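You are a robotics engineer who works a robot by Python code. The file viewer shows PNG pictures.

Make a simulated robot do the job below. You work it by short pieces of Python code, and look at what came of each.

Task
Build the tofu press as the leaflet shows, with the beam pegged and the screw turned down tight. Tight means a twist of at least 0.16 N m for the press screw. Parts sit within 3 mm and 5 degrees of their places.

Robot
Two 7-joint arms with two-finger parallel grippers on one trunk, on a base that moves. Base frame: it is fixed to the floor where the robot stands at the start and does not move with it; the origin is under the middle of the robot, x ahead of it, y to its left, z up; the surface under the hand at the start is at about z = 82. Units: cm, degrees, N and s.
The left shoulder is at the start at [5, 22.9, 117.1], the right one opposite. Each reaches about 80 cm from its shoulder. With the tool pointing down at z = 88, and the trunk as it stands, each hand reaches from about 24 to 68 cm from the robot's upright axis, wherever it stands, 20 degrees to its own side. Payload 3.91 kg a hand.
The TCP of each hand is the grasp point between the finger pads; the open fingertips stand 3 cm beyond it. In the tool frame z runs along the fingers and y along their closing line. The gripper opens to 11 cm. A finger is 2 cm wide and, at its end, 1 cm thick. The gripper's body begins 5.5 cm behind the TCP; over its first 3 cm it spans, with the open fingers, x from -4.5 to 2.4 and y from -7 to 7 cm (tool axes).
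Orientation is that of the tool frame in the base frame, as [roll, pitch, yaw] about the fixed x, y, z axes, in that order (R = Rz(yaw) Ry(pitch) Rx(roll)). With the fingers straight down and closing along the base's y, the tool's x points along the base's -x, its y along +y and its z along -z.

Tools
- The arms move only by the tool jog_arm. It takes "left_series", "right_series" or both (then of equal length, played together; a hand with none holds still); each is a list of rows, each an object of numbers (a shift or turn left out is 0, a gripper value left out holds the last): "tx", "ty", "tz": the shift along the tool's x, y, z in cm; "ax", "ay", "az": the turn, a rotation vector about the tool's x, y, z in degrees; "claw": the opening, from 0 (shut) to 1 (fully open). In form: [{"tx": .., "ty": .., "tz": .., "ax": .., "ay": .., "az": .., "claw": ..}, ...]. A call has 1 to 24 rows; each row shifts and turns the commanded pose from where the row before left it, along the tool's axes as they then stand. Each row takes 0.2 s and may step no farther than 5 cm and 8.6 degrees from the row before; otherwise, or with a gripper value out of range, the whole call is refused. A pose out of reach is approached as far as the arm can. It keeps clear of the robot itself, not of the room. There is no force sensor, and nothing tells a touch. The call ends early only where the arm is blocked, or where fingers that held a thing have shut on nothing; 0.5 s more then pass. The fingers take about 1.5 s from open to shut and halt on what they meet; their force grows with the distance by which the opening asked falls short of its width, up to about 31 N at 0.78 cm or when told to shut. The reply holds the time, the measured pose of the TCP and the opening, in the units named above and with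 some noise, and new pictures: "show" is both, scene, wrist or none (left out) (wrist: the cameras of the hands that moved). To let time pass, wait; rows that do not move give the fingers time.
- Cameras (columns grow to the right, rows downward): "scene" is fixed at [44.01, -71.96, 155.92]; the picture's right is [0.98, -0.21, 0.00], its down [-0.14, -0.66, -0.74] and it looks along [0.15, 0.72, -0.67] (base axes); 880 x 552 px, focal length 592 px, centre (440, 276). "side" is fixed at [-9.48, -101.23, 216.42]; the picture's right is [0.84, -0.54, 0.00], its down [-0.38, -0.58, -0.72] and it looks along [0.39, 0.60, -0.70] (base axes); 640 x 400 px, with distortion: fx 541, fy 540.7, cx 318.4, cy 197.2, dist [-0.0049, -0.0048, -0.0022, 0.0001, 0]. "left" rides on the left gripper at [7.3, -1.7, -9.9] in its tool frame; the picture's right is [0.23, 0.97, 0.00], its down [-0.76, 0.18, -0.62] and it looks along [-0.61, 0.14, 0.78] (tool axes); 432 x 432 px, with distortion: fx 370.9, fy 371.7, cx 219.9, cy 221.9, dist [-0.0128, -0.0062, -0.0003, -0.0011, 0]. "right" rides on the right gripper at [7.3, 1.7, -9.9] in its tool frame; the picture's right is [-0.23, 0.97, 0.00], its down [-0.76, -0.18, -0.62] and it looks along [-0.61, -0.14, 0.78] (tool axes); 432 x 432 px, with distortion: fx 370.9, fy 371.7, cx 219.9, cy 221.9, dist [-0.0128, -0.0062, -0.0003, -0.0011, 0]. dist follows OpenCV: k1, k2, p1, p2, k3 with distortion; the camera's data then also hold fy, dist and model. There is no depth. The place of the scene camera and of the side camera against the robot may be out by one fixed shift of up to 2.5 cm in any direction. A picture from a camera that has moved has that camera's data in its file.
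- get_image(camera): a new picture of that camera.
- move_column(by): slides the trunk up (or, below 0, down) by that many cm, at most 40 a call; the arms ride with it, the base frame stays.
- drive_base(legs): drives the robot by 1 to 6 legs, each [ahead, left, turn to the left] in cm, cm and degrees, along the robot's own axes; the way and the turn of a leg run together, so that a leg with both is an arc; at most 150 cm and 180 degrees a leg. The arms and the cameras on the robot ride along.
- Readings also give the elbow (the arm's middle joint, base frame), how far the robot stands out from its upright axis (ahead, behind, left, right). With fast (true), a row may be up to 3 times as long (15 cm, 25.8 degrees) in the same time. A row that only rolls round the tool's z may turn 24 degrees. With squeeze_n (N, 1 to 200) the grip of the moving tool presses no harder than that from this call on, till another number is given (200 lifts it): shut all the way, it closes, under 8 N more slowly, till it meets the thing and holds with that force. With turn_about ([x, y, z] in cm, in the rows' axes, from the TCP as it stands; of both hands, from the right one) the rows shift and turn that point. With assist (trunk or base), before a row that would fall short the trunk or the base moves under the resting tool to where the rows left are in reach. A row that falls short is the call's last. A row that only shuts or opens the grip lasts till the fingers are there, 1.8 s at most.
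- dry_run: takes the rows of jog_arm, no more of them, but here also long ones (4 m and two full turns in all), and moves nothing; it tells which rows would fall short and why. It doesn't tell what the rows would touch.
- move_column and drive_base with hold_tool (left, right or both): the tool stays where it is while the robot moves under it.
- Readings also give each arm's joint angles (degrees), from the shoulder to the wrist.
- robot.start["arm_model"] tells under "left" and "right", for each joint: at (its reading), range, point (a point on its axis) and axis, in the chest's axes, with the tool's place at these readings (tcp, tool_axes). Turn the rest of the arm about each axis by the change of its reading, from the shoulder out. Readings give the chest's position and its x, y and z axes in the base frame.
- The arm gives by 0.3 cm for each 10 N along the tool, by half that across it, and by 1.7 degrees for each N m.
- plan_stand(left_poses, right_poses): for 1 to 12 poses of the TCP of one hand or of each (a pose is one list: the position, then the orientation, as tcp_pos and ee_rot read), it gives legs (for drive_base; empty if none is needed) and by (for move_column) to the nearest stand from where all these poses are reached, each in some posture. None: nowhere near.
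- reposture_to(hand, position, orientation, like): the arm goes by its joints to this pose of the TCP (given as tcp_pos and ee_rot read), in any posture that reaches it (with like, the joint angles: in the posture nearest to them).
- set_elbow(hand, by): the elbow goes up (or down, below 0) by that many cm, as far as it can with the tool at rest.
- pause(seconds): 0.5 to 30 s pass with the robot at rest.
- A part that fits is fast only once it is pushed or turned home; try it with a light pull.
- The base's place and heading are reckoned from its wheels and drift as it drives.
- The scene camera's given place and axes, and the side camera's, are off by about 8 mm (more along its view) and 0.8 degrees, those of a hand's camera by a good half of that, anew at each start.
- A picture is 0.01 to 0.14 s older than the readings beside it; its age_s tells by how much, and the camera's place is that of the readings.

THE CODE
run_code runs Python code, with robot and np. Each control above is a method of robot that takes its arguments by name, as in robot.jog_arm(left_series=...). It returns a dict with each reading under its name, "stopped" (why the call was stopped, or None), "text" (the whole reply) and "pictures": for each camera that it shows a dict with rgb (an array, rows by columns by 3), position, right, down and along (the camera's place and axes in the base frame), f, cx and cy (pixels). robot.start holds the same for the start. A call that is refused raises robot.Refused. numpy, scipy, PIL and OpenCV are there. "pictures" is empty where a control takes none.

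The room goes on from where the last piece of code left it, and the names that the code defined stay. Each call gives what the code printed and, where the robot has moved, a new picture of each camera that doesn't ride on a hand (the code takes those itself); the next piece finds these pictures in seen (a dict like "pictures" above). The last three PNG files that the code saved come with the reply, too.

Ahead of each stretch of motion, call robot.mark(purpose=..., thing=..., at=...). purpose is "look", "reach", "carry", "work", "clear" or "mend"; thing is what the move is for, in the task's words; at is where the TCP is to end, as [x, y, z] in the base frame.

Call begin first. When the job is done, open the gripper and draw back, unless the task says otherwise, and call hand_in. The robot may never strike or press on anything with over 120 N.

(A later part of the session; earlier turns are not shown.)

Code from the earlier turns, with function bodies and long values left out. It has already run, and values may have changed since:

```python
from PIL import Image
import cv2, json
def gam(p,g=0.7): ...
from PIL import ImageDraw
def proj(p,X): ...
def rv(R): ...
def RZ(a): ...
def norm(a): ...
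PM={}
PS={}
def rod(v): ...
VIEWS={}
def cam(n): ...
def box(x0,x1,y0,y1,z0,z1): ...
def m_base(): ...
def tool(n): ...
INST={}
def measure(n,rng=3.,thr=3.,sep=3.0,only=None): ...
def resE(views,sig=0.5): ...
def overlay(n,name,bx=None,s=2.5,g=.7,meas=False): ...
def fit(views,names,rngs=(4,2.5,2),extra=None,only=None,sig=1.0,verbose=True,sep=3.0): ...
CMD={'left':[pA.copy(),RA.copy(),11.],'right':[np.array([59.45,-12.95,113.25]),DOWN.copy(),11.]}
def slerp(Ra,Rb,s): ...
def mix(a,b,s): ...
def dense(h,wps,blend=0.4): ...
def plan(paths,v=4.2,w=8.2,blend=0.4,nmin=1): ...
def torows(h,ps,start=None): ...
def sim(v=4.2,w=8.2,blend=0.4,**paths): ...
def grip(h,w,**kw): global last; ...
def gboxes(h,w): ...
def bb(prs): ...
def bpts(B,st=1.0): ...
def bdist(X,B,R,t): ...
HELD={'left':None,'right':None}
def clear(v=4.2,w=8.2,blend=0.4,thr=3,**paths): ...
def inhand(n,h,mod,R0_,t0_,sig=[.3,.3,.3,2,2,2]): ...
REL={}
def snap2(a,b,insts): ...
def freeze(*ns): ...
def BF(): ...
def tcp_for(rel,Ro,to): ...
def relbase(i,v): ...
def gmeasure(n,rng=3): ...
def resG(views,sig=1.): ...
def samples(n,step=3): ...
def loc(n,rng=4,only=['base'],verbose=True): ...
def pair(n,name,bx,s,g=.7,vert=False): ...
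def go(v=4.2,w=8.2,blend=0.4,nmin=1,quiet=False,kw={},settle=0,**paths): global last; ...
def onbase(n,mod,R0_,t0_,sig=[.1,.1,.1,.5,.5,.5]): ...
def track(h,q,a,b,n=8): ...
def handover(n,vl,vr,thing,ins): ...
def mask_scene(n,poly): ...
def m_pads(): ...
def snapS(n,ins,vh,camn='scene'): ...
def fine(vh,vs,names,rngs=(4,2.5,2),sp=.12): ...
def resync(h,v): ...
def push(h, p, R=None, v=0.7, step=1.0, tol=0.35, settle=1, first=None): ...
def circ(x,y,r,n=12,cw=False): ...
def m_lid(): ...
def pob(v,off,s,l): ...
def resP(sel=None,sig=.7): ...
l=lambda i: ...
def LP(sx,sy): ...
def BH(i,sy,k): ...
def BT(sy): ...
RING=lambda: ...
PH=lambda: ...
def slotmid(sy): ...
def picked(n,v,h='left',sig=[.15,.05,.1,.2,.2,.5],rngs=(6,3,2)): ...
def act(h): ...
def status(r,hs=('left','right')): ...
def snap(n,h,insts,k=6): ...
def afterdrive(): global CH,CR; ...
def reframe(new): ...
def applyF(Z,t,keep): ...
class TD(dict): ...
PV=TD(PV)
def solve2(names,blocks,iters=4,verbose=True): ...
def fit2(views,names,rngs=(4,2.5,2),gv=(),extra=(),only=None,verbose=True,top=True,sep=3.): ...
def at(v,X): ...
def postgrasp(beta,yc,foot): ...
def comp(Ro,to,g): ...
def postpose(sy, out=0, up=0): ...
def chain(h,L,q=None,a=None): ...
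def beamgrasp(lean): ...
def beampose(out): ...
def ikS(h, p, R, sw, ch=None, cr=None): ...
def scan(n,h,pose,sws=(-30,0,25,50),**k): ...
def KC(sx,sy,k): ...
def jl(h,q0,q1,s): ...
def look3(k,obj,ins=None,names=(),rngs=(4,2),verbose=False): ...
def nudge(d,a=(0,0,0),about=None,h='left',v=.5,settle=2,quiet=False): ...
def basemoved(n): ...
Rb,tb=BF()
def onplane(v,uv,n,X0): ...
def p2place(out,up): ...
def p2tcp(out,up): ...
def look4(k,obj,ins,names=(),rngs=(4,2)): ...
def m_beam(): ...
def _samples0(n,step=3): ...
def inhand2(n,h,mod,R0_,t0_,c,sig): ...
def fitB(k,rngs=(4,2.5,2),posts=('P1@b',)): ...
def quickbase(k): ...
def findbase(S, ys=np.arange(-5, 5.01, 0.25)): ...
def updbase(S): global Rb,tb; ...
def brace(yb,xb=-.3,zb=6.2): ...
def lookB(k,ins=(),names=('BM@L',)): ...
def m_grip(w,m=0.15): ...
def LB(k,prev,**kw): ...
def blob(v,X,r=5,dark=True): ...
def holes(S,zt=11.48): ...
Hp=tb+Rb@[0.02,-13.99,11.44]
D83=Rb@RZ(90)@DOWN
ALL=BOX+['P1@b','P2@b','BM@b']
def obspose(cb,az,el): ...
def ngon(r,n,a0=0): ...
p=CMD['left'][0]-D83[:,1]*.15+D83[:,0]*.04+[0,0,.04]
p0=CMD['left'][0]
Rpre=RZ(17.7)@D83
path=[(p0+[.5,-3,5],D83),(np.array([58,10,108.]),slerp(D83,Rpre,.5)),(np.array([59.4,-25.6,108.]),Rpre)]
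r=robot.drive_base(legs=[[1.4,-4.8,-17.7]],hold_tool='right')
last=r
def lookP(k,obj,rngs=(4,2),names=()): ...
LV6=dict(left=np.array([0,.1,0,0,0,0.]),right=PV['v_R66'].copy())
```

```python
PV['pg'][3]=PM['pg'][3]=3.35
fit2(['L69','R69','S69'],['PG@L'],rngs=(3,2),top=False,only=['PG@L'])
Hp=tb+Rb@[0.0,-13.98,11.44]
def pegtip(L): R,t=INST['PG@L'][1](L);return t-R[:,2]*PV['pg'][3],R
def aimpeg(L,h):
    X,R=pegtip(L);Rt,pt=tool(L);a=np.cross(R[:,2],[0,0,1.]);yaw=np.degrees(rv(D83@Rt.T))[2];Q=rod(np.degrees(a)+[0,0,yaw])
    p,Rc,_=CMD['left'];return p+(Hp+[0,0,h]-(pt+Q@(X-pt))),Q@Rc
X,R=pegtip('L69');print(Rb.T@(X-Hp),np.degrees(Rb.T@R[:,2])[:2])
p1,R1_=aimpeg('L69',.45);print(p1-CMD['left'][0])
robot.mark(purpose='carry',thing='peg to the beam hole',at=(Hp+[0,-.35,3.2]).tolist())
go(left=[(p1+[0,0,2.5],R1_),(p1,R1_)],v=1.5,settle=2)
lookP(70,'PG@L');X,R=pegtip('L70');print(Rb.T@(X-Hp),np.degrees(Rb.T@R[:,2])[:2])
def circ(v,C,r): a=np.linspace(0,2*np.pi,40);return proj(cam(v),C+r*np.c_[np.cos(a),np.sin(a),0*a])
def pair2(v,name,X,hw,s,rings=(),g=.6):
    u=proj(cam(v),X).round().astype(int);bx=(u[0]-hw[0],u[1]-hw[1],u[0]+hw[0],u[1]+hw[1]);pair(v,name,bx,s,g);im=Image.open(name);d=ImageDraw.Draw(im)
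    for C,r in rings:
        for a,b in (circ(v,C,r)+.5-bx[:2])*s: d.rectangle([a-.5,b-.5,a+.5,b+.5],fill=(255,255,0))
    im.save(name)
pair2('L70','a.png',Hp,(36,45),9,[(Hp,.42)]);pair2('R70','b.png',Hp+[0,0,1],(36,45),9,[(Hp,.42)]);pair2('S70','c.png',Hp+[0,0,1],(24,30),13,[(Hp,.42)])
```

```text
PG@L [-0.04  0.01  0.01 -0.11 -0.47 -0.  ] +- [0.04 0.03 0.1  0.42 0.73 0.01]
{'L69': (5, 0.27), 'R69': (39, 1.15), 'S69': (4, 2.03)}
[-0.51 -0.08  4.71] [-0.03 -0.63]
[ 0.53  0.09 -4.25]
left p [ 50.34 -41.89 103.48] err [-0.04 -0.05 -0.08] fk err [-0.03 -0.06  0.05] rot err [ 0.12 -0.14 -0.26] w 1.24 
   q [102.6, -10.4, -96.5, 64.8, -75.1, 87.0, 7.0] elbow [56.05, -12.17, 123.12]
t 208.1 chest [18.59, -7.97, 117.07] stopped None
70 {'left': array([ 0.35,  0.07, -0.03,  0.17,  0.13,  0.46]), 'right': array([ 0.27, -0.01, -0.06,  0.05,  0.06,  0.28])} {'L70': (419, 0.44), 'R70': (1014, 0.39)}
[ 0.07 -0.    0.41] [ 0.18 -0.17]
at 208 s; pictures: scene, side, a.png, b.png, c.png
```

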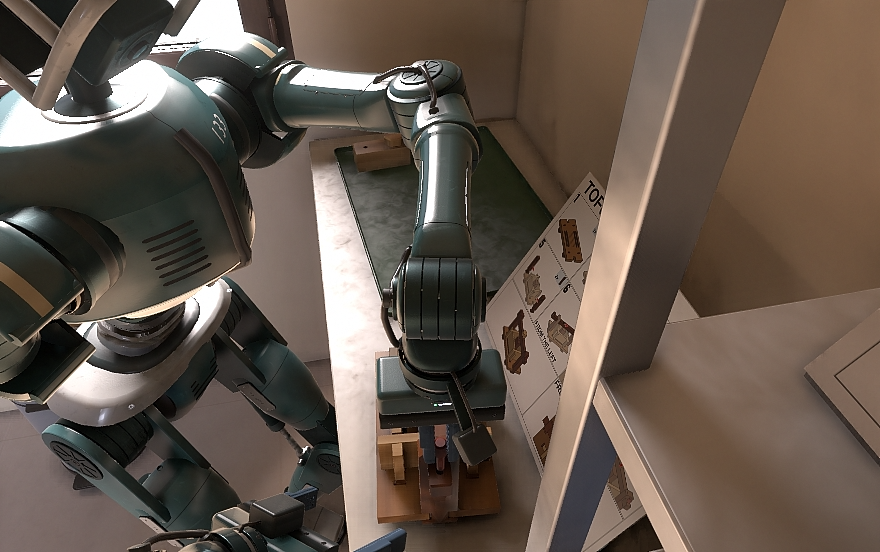

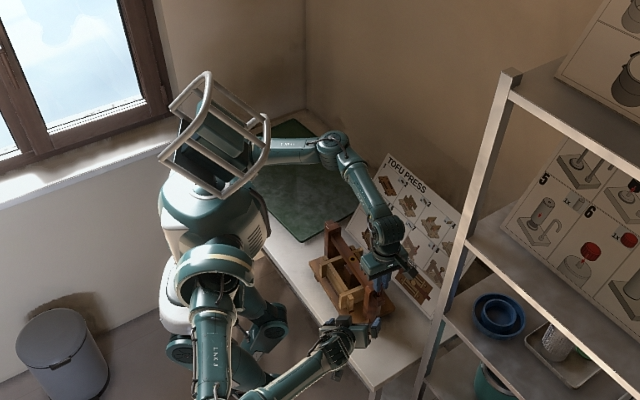

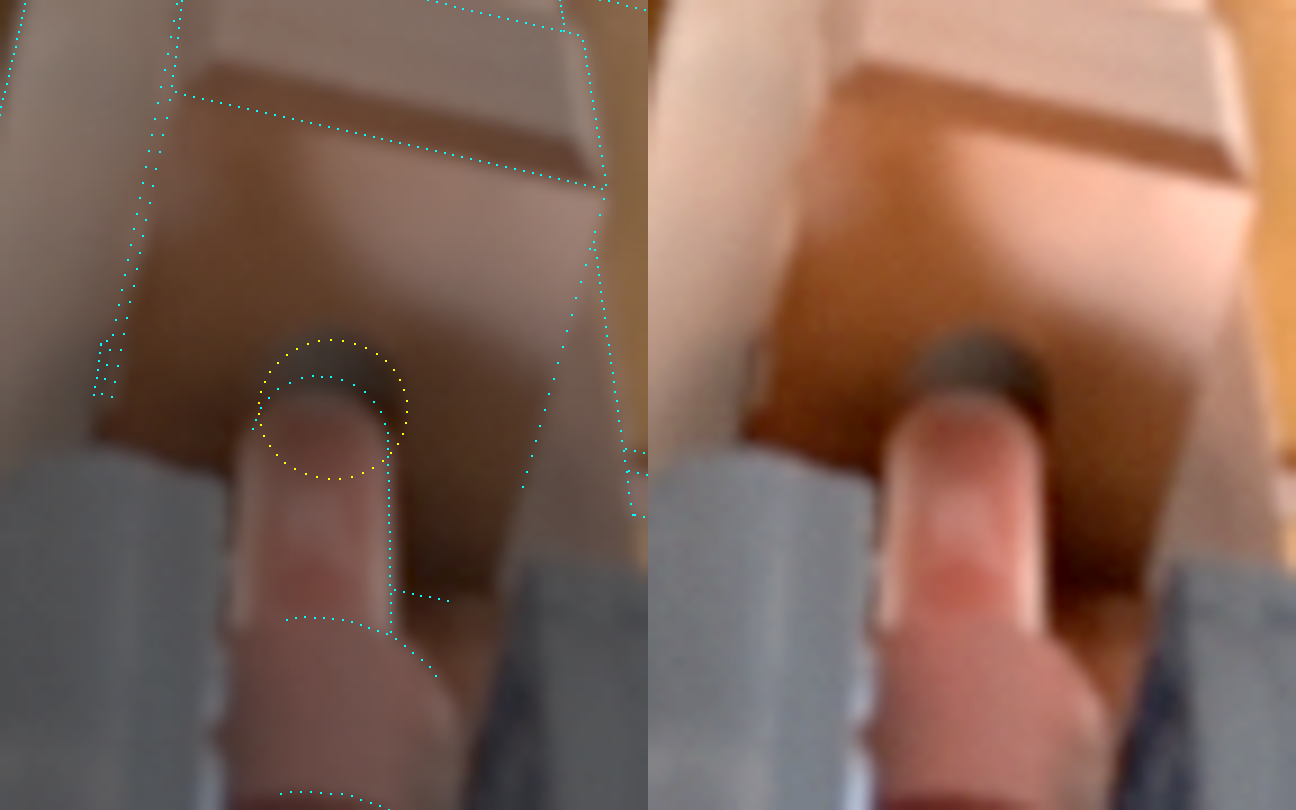

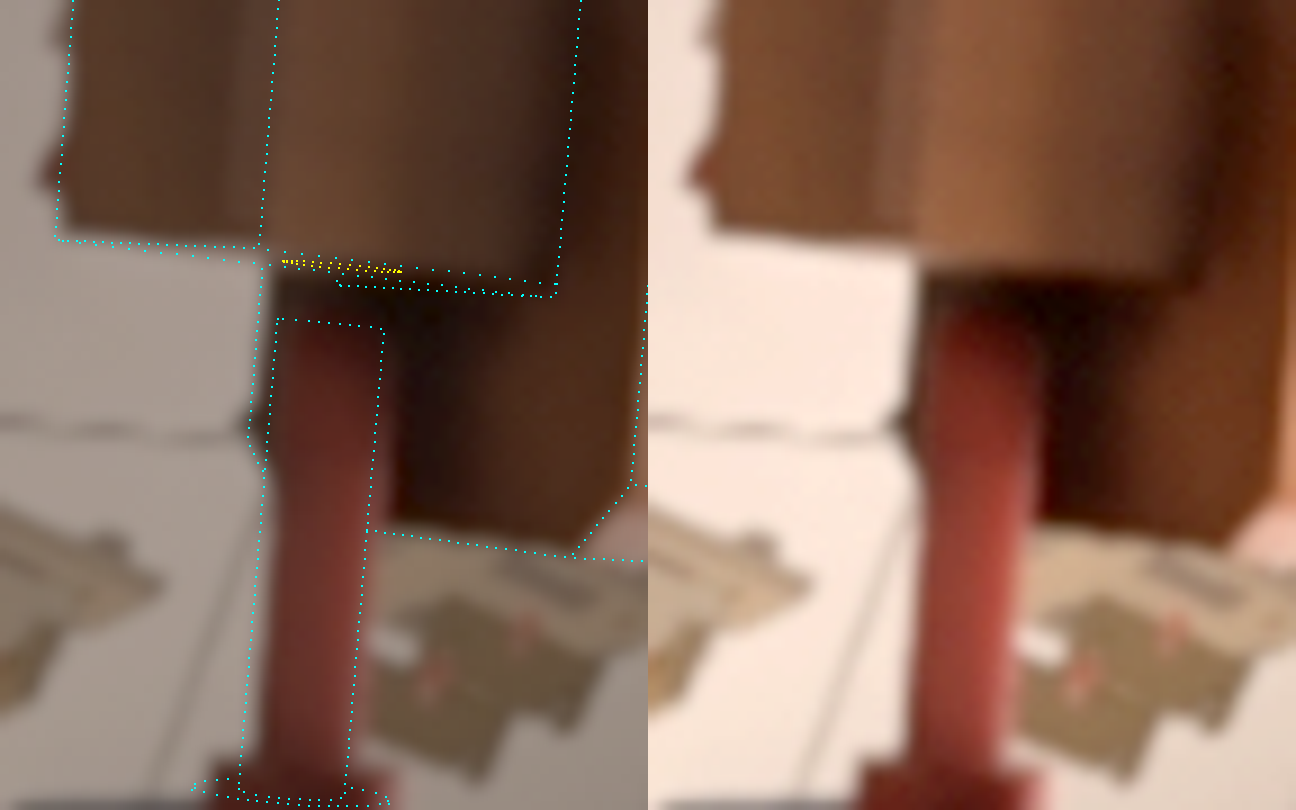

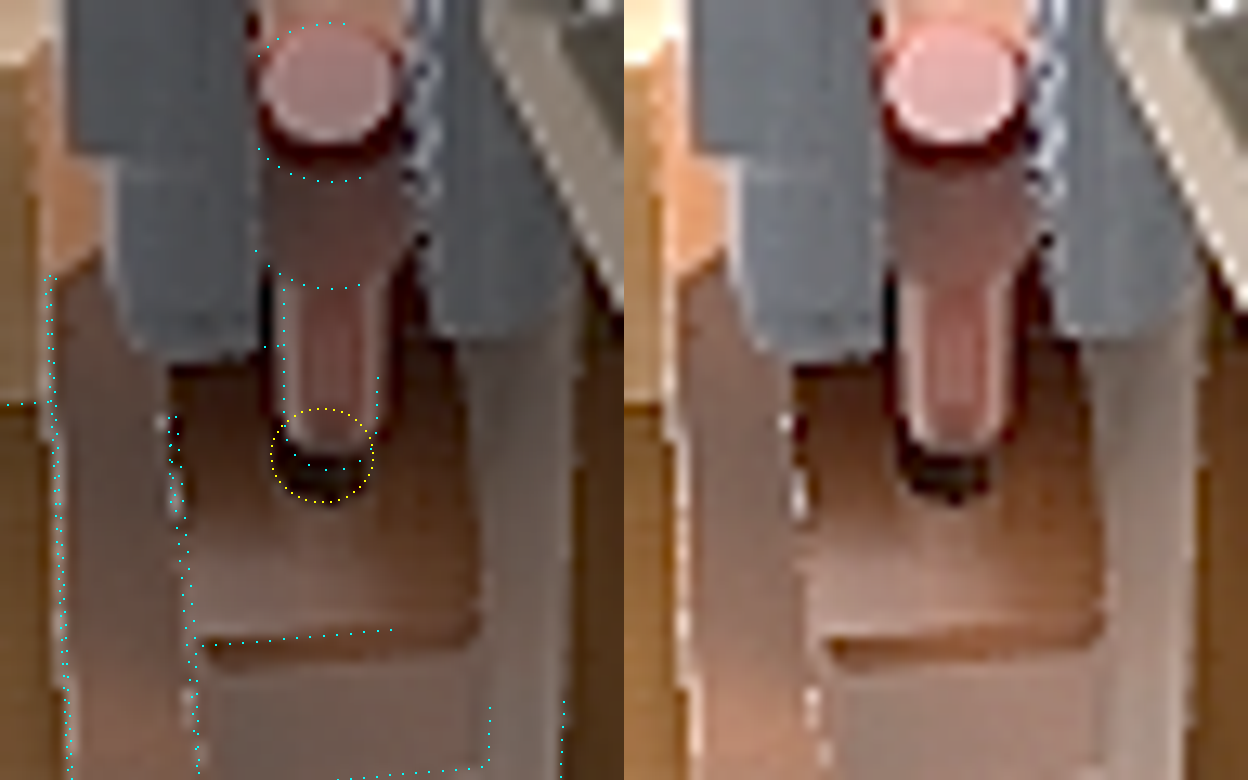

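```python
PV['PG@L'][0]-=.07;PV['PG@L'][2]+=.13;PV['pg'][2]=.4
p,R,_=CMD['left'];e0=act('left')-p
robot.mark(purpose='work',thing='peg into the beam',at=(p+[0,0,-3.6]).tolist())
go(left=[(p+Rb@[-.075,-.09,-.1],R),(p+Rb@[-.075,-.09,-.85],R)],v=.25,settle=2)
lookP(71,'PG@L');X,R=pegtip('L71');print(Rb.T@(X-Hp),np.degrees(Rb.T@R[:,2])[:2],act('left')-CMD['left'][0]-e0)
pair2('L71','a.png',Hp,(36,45),9,[(Hp,.42)]);pair2('R71','b.png',Hp+[0,0,1],(36,45),9,[(Hp,.42)])
```

```text
left p [ 50.28 -42.04 102.86] err [-0.01 -0.12  0.15] fk err [ 0.02 -0.08  0.03] rot err [ 0.13 -0.04 -0.26] w 1.24 
   q [101.8, -10.6, -97.1, 64.8, -75.6, 86.2, 7.1] elbow [56.21, -12.33, 123.07]
t 209.6 chest [18.59, -7.97, 117.07] stopped None
71 {'left': array([ 0.37,  0.08, -0.04,  0.05,  0.08,  0.47]), 'right': array([ 0.27, -0.01, -0.07,  0.06,  0.04,  0.28])} {'L71': (406, 0.45), 'R71': (1019, 0.38)}
[ 0.04 -0.03 -0.52] [ 0.23 -0.15] [ 0.05 -0.02 -0.01]
at 210 s; pictures: scene, side, a.png, b.png
```

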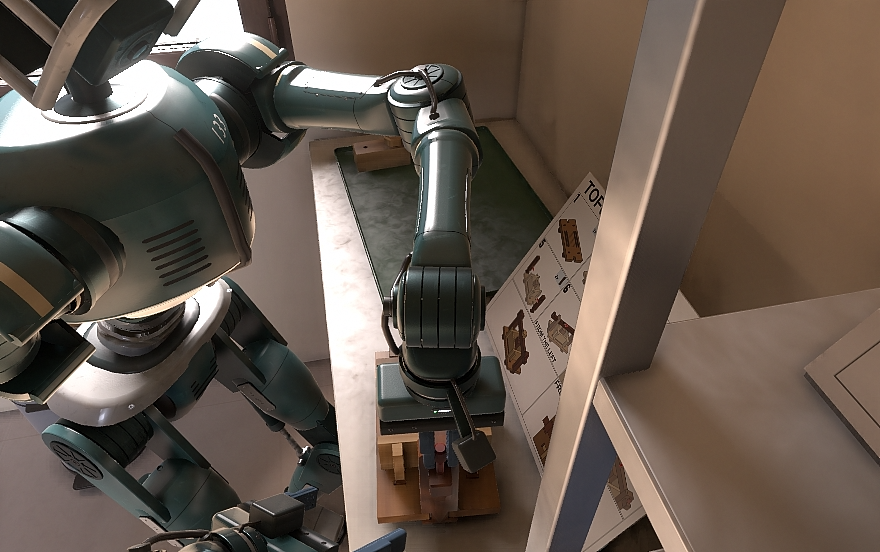

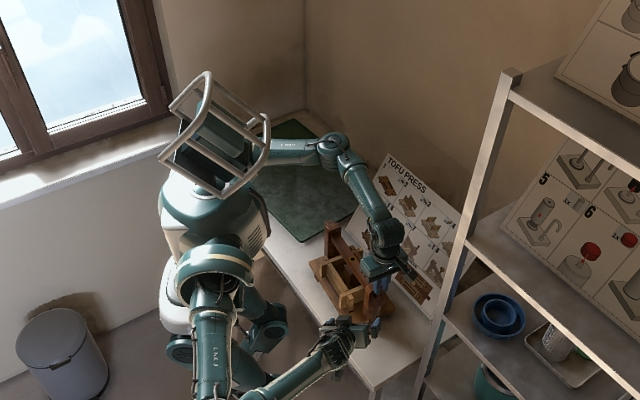

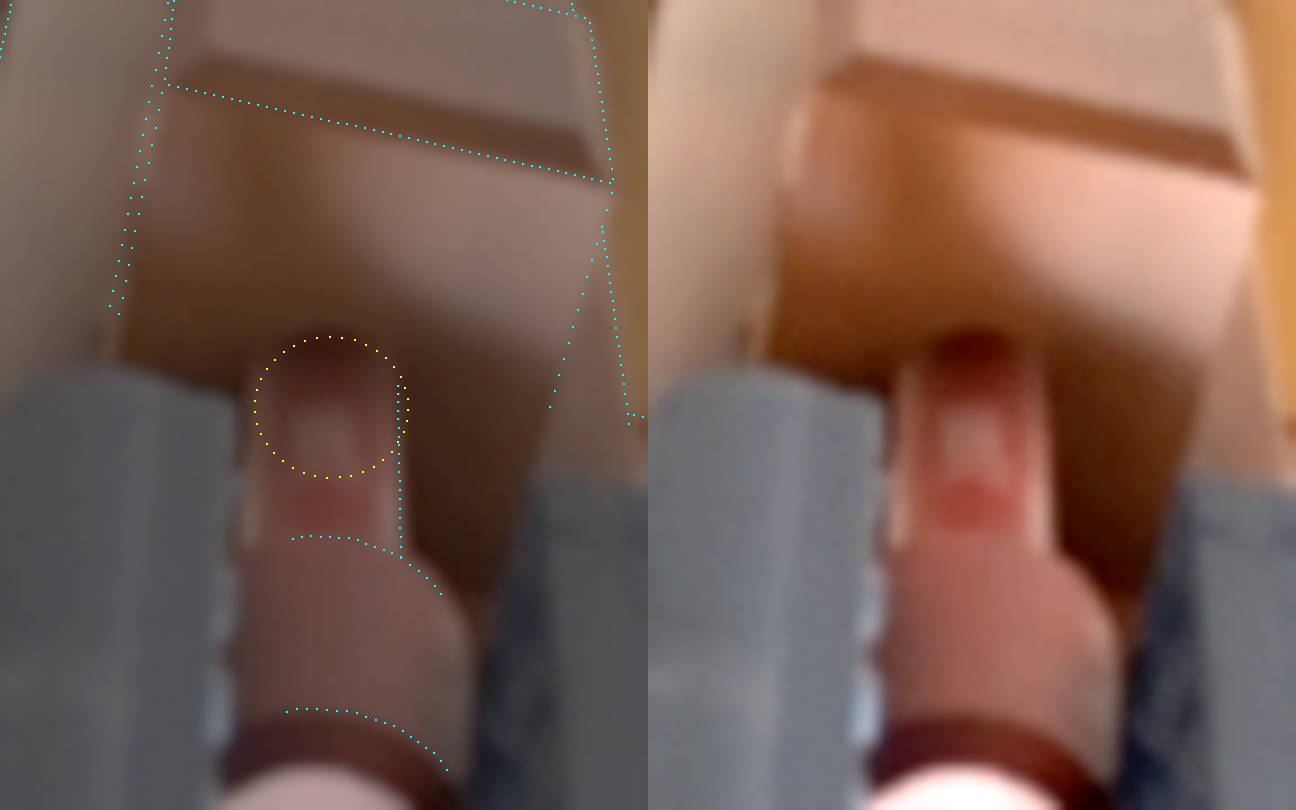

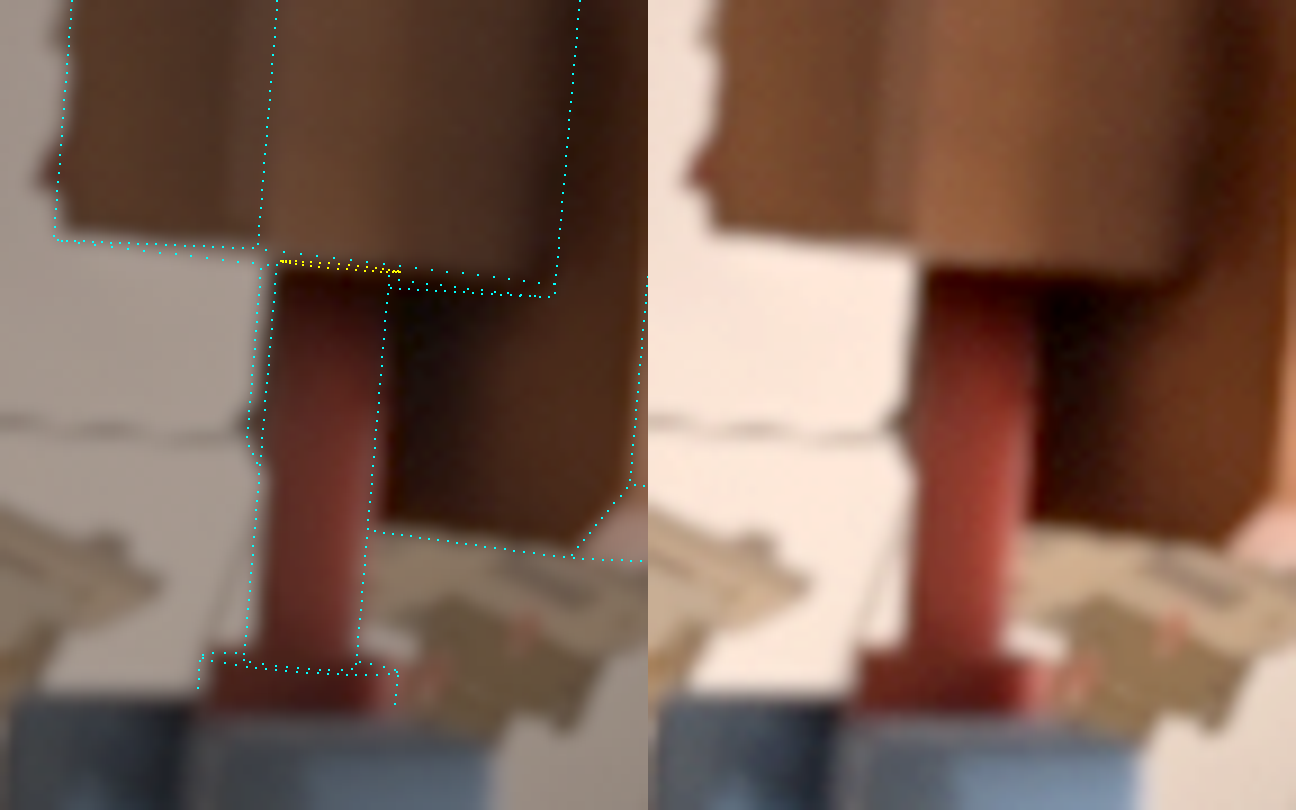

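```python
p=CMD['left'][0].copy()
ok=push('left',p+Rb@[-.03,0,-3.1],v=.6,step=.7,first=1.7,tol=.3,settle=1)
lookP(72,'PG@L');X,R=pegtip('L72');print(Rb.T@(X-Hp),np.degrees(Rb.T@R[:,2])[:2],act('left')-CMD['left'][0]-e0)
pair2('L72','a.png',Hp,(36,45),9,[(Hp,.42)]);pair2('R72','b.png',Hp+[0,0,-.7],(40,58),8,[(Hp,.42)],g=.5)
```

```text
1.7 lag -0.06 [ 0.07  0.09 -0.06] [ 0.13 -0.04 -0.16]
2.4 lag 0.01 [0.   0.05 0.01] [ 0.12 -0.14 -0.26]
3.1 lag 0.29 [0.01 0.03 0.29] [ 0.12 -0.14 -0.16]
72 {'left': array([ 0.31,  0.06,  0.02,  0.21, -0.05,  0.39]), 'right': array([ 0.24,  0.02, -0.07,  0.06,  0.05,  0.28])} {'L72': (415, 0.37), 'R72': (989, 0.39)}
[ 0.03 -0.   -3.23] [-0.01 -0.23] [0.06 0.01 0.28]
at 213 s; pictures: scene, side, a.png, b.png
```

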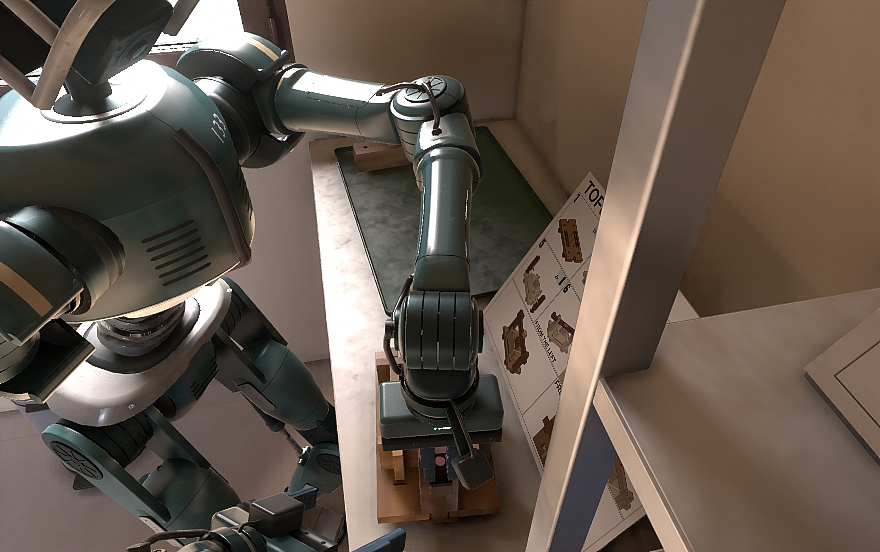

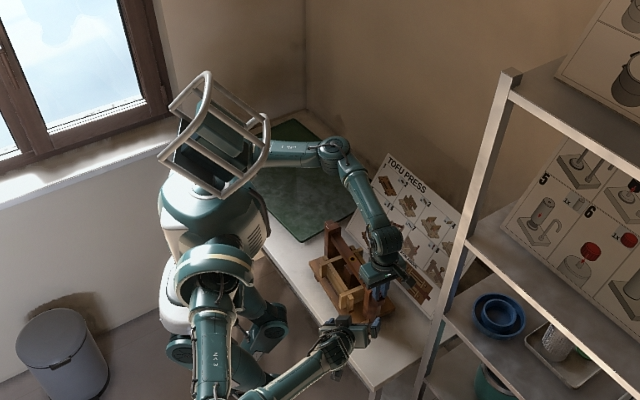

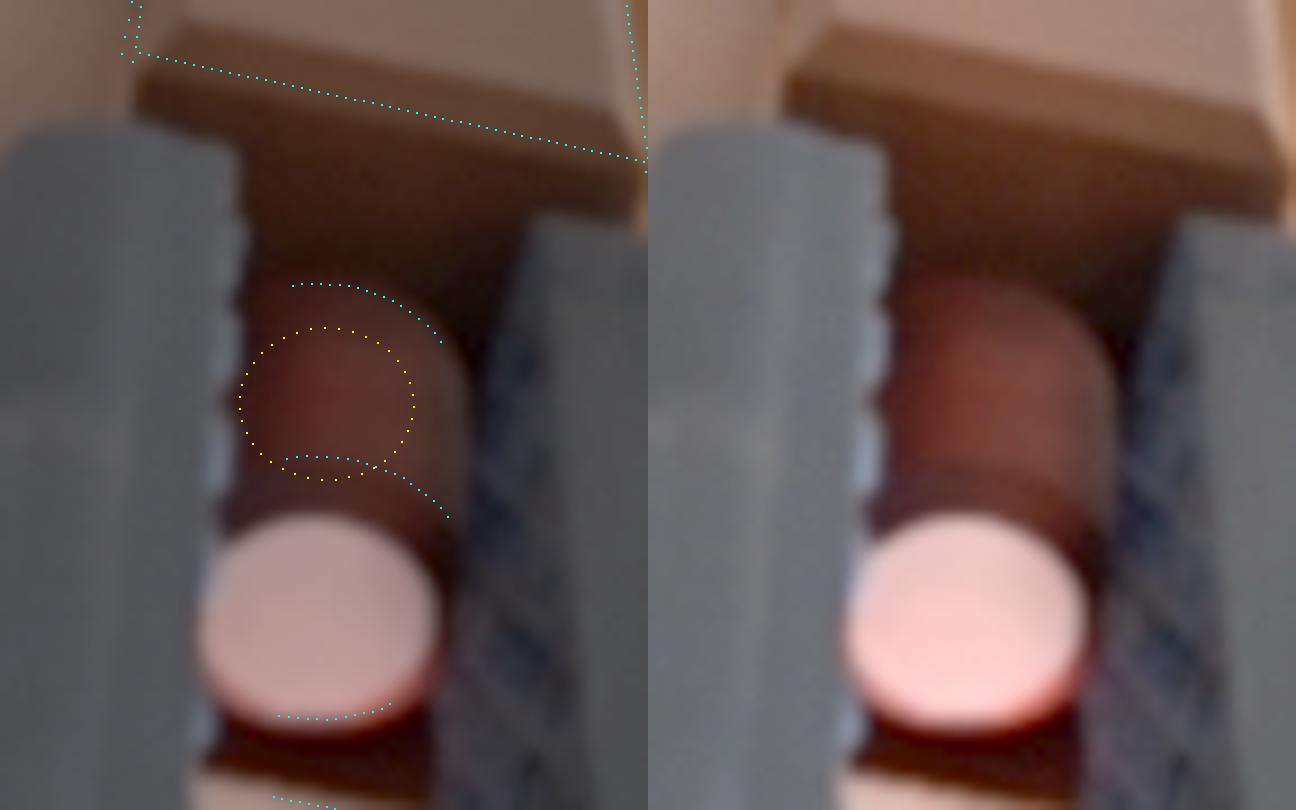

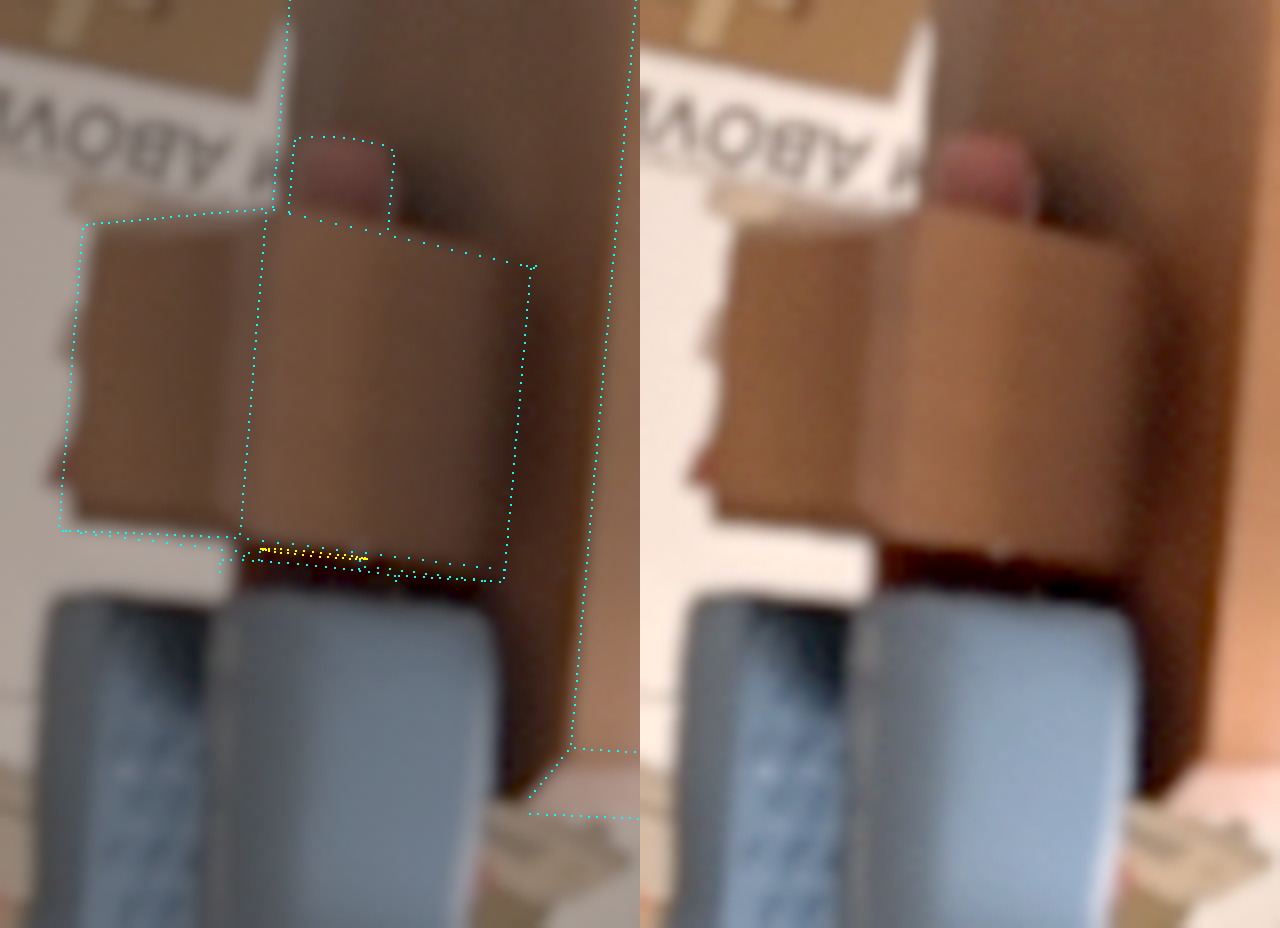

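```python
pdown=CMD['left'][0].copy()
go(left=[(pdown+[0,0,.6],None)],v=.25,settle=2)
lookP(73,'PG@L');X,R=pegtip('L73');print(Rb.T@(X-Hp),act('left')-CMD['left'][0]-e0)
def cmp2(a,b,name,bx,s,g=.55):
    A=[np.array(Image.fromarray(gam(VIEWS[n]['p'],g)).crop(bx).resize((int((bx[2]-bx[0])*s),int((bx[3]-bx[1])*s)),Image.BICUBIC)) for n in(a,b)];Image.fromarray(norm(np.hstack(A))).save(name)
def shift(a,b,bx):
    A,B=[VIEWS[n]['p']['rgb'].astype(np.float32).mean(2) for n in(a,b)];T=A[bx[1]:bx[3],bx[0]:bx[2]];W=np.array([[1,0,bx[0]],[0,1,bx[1]]],np.float32)
    try: cc,W=cv2.findTransformECC(T,B,W,cv2.MOTION_TRANSLATION,(3,100,1e-6),None,1)
    except Exception as e: return None
    return (W[:,2]-bx[:2]).round(2),round(cc,3)
cmp2('R72','R73','a.png',(130,120,240,240),6)
for nm,bx in(('beam tip',(136,142,160,190)),('peg tip',(166,132,184,146)),('post top',(205,205,235,228)),('finger',(134,190,160,205)),('walls',(275,20,360,130)),('beam far',(320,170,350,215))): print(nm,shift('R72','R73',bx),shift('R71','R72',bx))
```

```text
left p [ 50.3  -41.9  100.02] err [ 0.04  0.02 -0.19] fk err [-0.02  0.   -0.05] rot err [ 0.13 -0.04 -0.26] w 1.24 
   q [99.4, -10.5, -98.8, 65.8, -77.3, 83.9, 7.8] elbow [56.09, -12.53, 121.73]
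t 214.1 chest [18.66, -7.91, 117.01] stopped None
73 {'left': array([ 0.3 ,  0.12,  0.04, -0.02, -0.07,  0.42]), 'right': array([ 0.26, -0.01, -0.09,  0.08,  0.06,  0.27])} {'L73': (376, 0.38), 'R73': (993, 0.4)}
[-0.05  0.05 -3.11] [ 0.01  0.06 -0.1 ]
beam tip (array([0.6 , 0.22]), 0.997) (array([ 0.02, -0.26]), 0.998)
peg tip (array([0.77, 0.16]), 0.97) (array([-0.72,  0.01]), 0.974)
post top (array([0.48, 0.02]), 0.997) (array([-0.36, -0.25]), 0.996)
finger (array([1.22, 2.31]), 0.997) None
walls (array([0.51, 0.06]), 0.992) (array([-0.42, -0.23]), 0.991)
beam far (array([0.39, 0.02]), 0.998) (array([-0.22, -0.16]), 0.998)
at 214 s; pictures: scene, side, a.png
```

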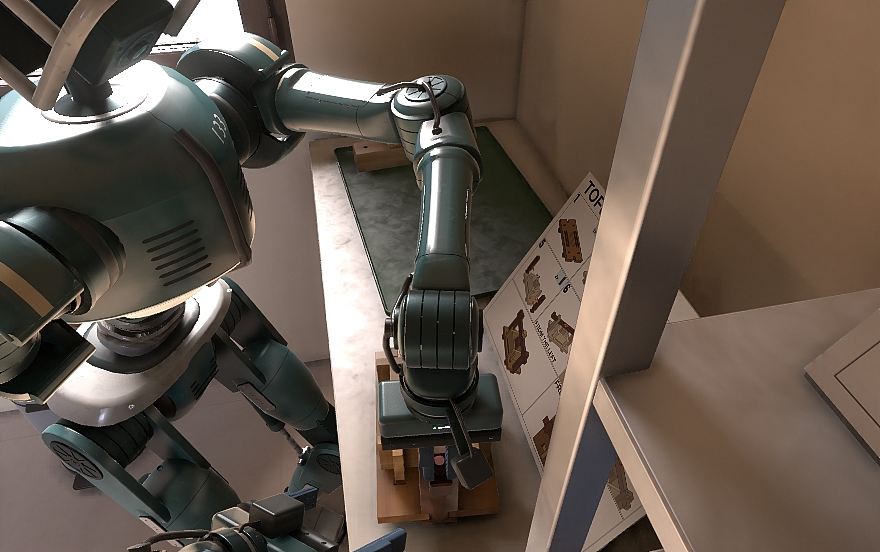

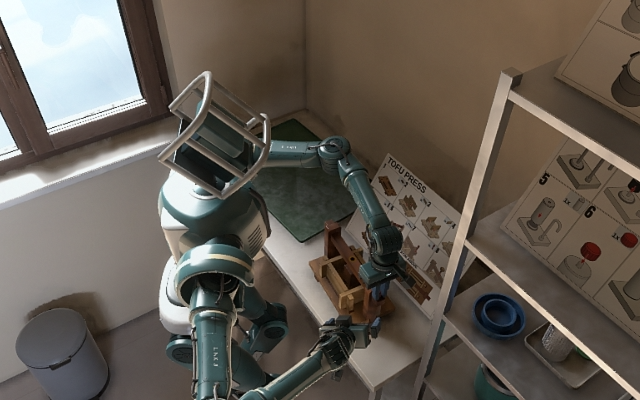

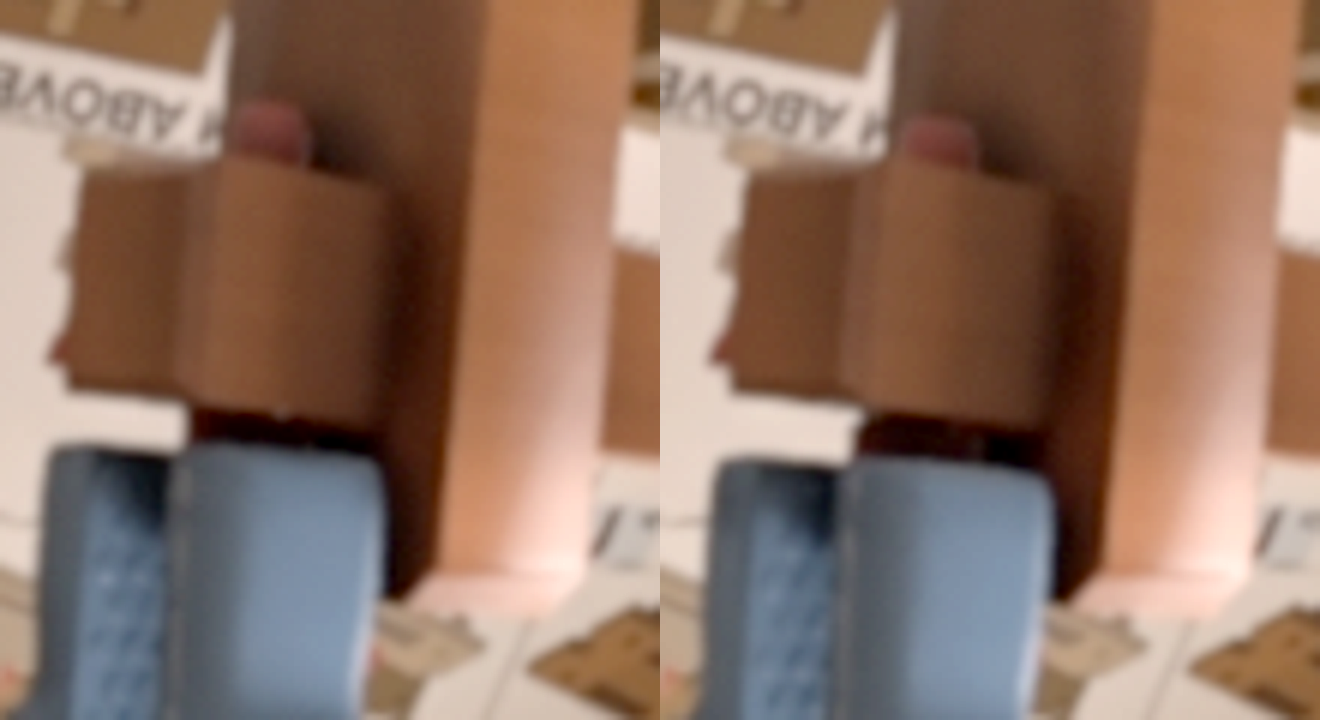

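```python
BX=dict(beam=(136,142,160,190),finger=(134,190,160,205),post=(205,205,235,228),walls=(275,20,360,130),far=(320,170,350,215),leaf=(40,30,130,120))
for k,d in((74,.17),(75,.32)):
    go(left=[(pdown-[0,0,d],None)],v=.3,settle=2,quiet=True);snap(f'R{k}','right',ALL)
    s={n:shift('R72',f'R{k}',b)[0] for n,b in BX.items()};print(d,act('left')-CMD['left'][0]-e0,s)
    if s['finger'][1]-s['leaf'][1]<-.8: break
cmp2('R72',f'R{k}','a.png',(130,120,240,240),6)
```

```text
0.17 [ 0.   -0.03  0.5 ] {'beam': array([-0.46, -0.07]), 'finger': array([-0.24, -0.1 ]), 'post': array([-0.39,  0.07]), 'walls': array([-0.38,  0.02]), 'far': array([-0.33,  0.47]), 'leaf': array([-0.38,  0.04])}
0.32 [ 0.02 -0.07  0.65] {'beam': array([-0.56, -0.41]), 'finger': array([-0.39, -0.5 ]), 'post': array([-0.42, -0.11]), 'walls': array([-0.43, -0.28]), 'far': array([-0.35,  0.61]), 'leaf': array([-0.41, -0.26])}
at 216 s; pictures: scene, side, a.png
```

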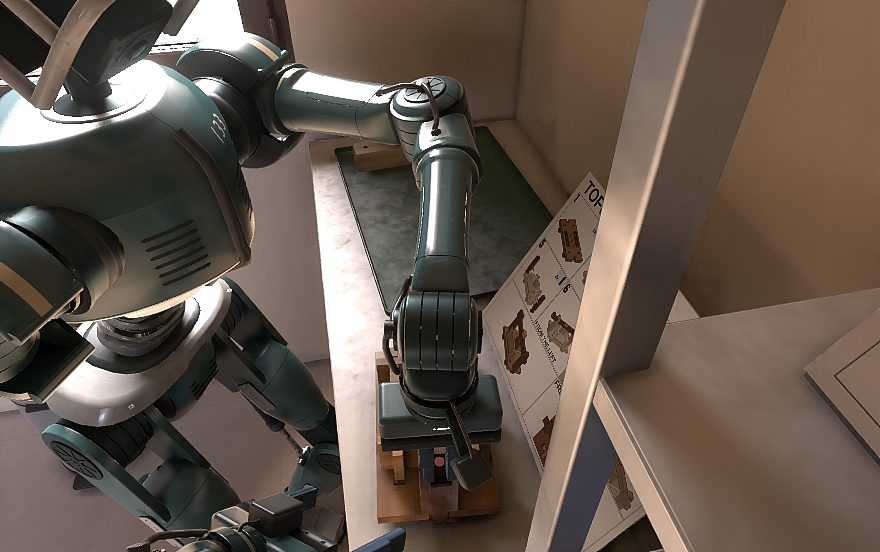

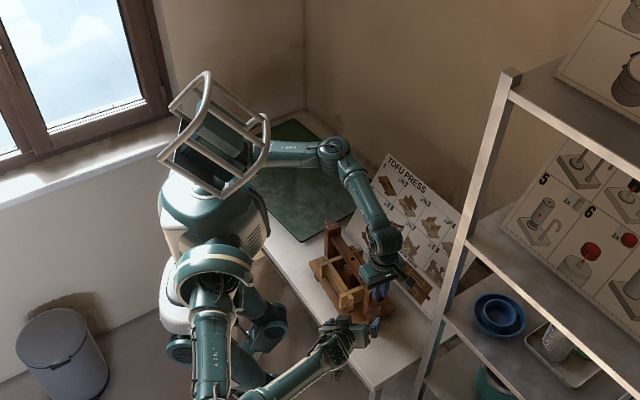

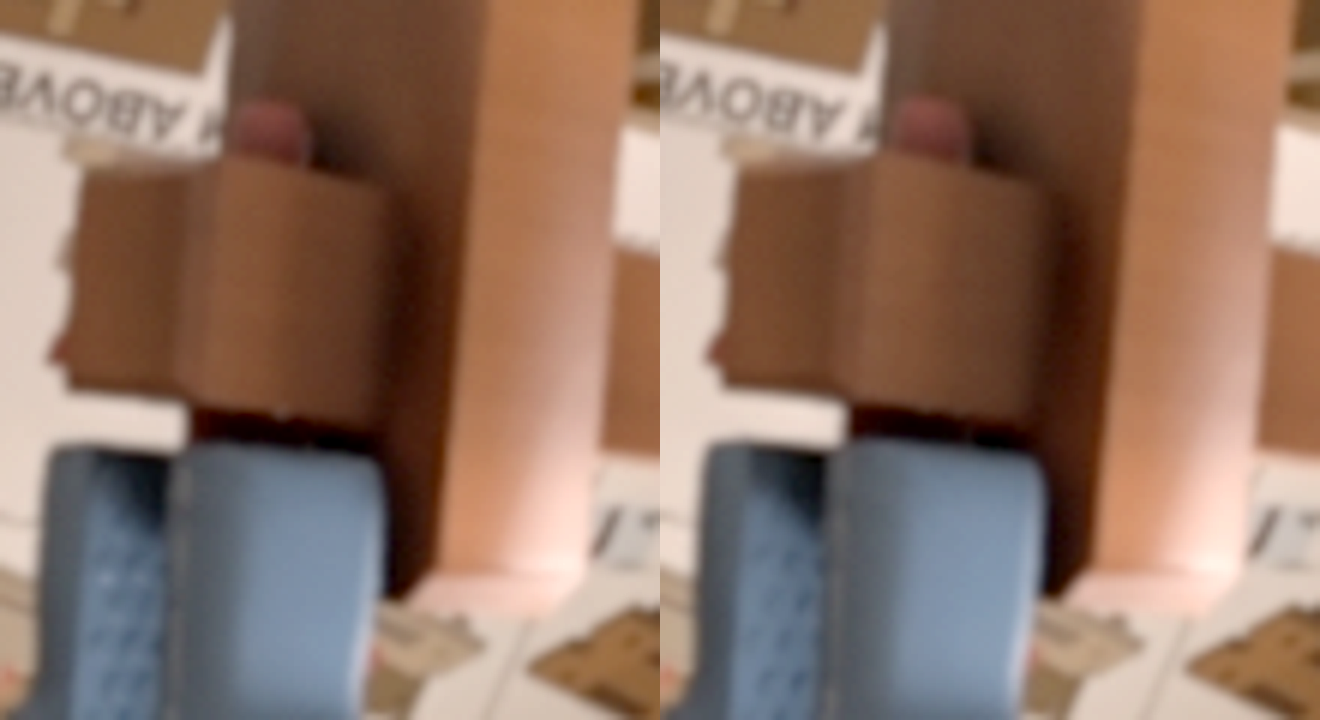

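```python
go(left=[(pdown+[0,0,.68],None)],v=.3,settle=2,quiet=True);snap('R76','right',ALL)
s={n:shift('R72','R76',b)[0] for n,b in BX.items()};print(act('left')-CMD['left'][0]-e0,s)
cmp2('R72','R76','a.png',(130,120,240,240),6)
```

```text
[-0.    0.   -0.05] {'beam': array([0.63, 0.07]), 'finger': array([0.23, 4.34]), 'post': array([ 0.52, -0.06]), 'walls': array([ 0.63, -0.09]), 'far': array([ 0.42, -0.22]), 'leaf': array([0.42, 0.11])}
at 218 s; pictures: scene, side, a.png
```

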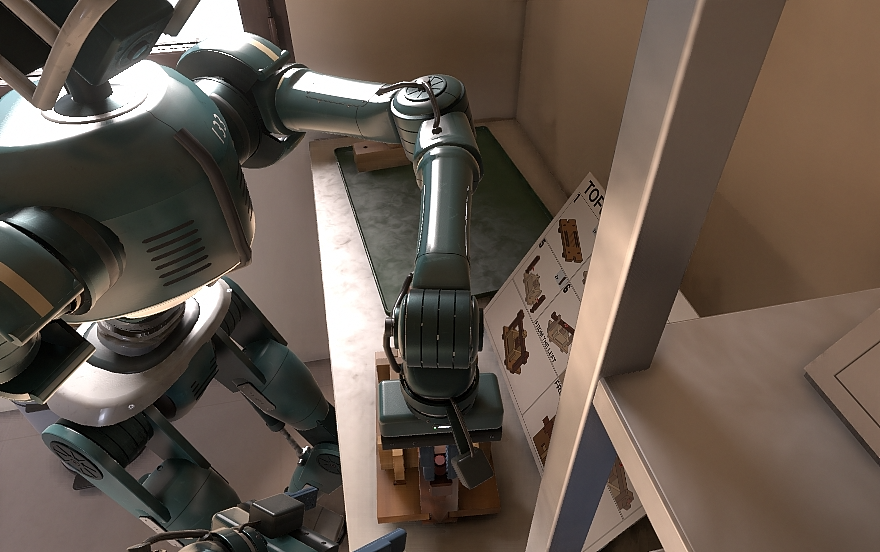

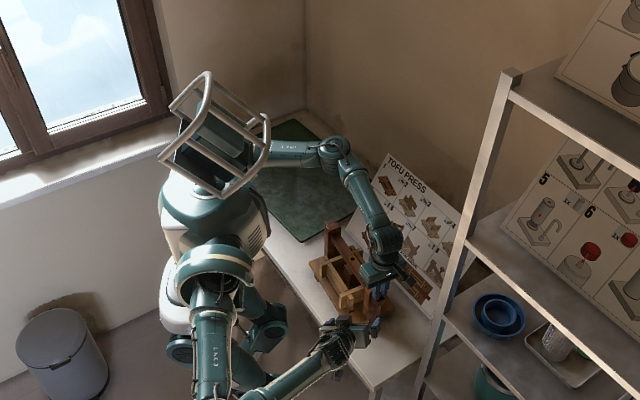

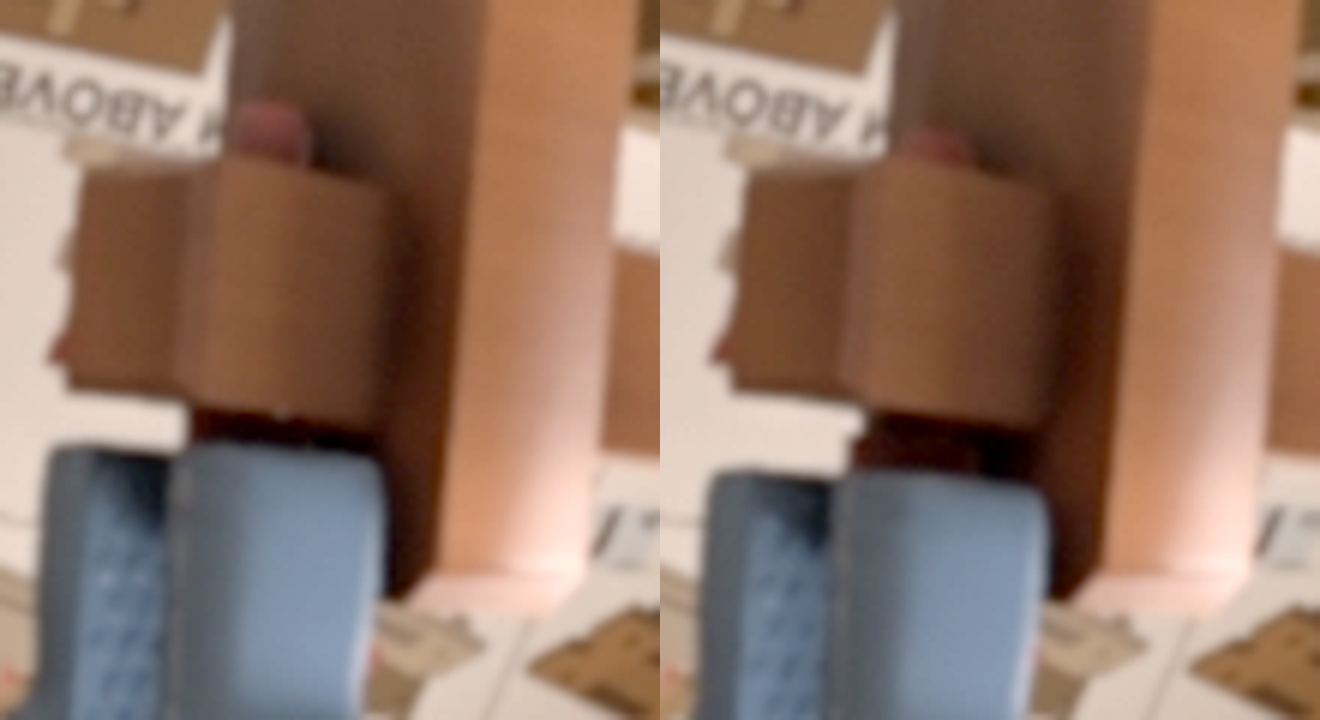

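```python
go(left=[(pdown+[0,0,4.25],None)],v=1.2,settle=1,quiet=True)
lookP(77,'PG@L');X,R=pegtip('L77');print(Rb.T@(X-Hp),np.degrees(Rb.T@R[:,2])[:2],act('left')-CMD['left'][0]-e0)
pair2('L77','a.png',Hp,(36,45),9,[(Hp,.42)]);pair2('R77','b.png',Hp+[0,0,1],(36,45),9,[(Hp,.42)])
```

```text
77 {'left': array([ 0.32,  0.28, -0.  , -0.19,  0.14,  0.48]), 'right': array([ 0.21,  0.  , -0.08, -0.03,  0.04,  0.22])} {'L77': (437, 0.45), 'R77': (1020, 0.39)}
[-0.07  0.18  0.59] [0.18 0.17] [-0.02  0.09  0.  ]
at 219 s; pictures: scene, side, a.png, b.png
```

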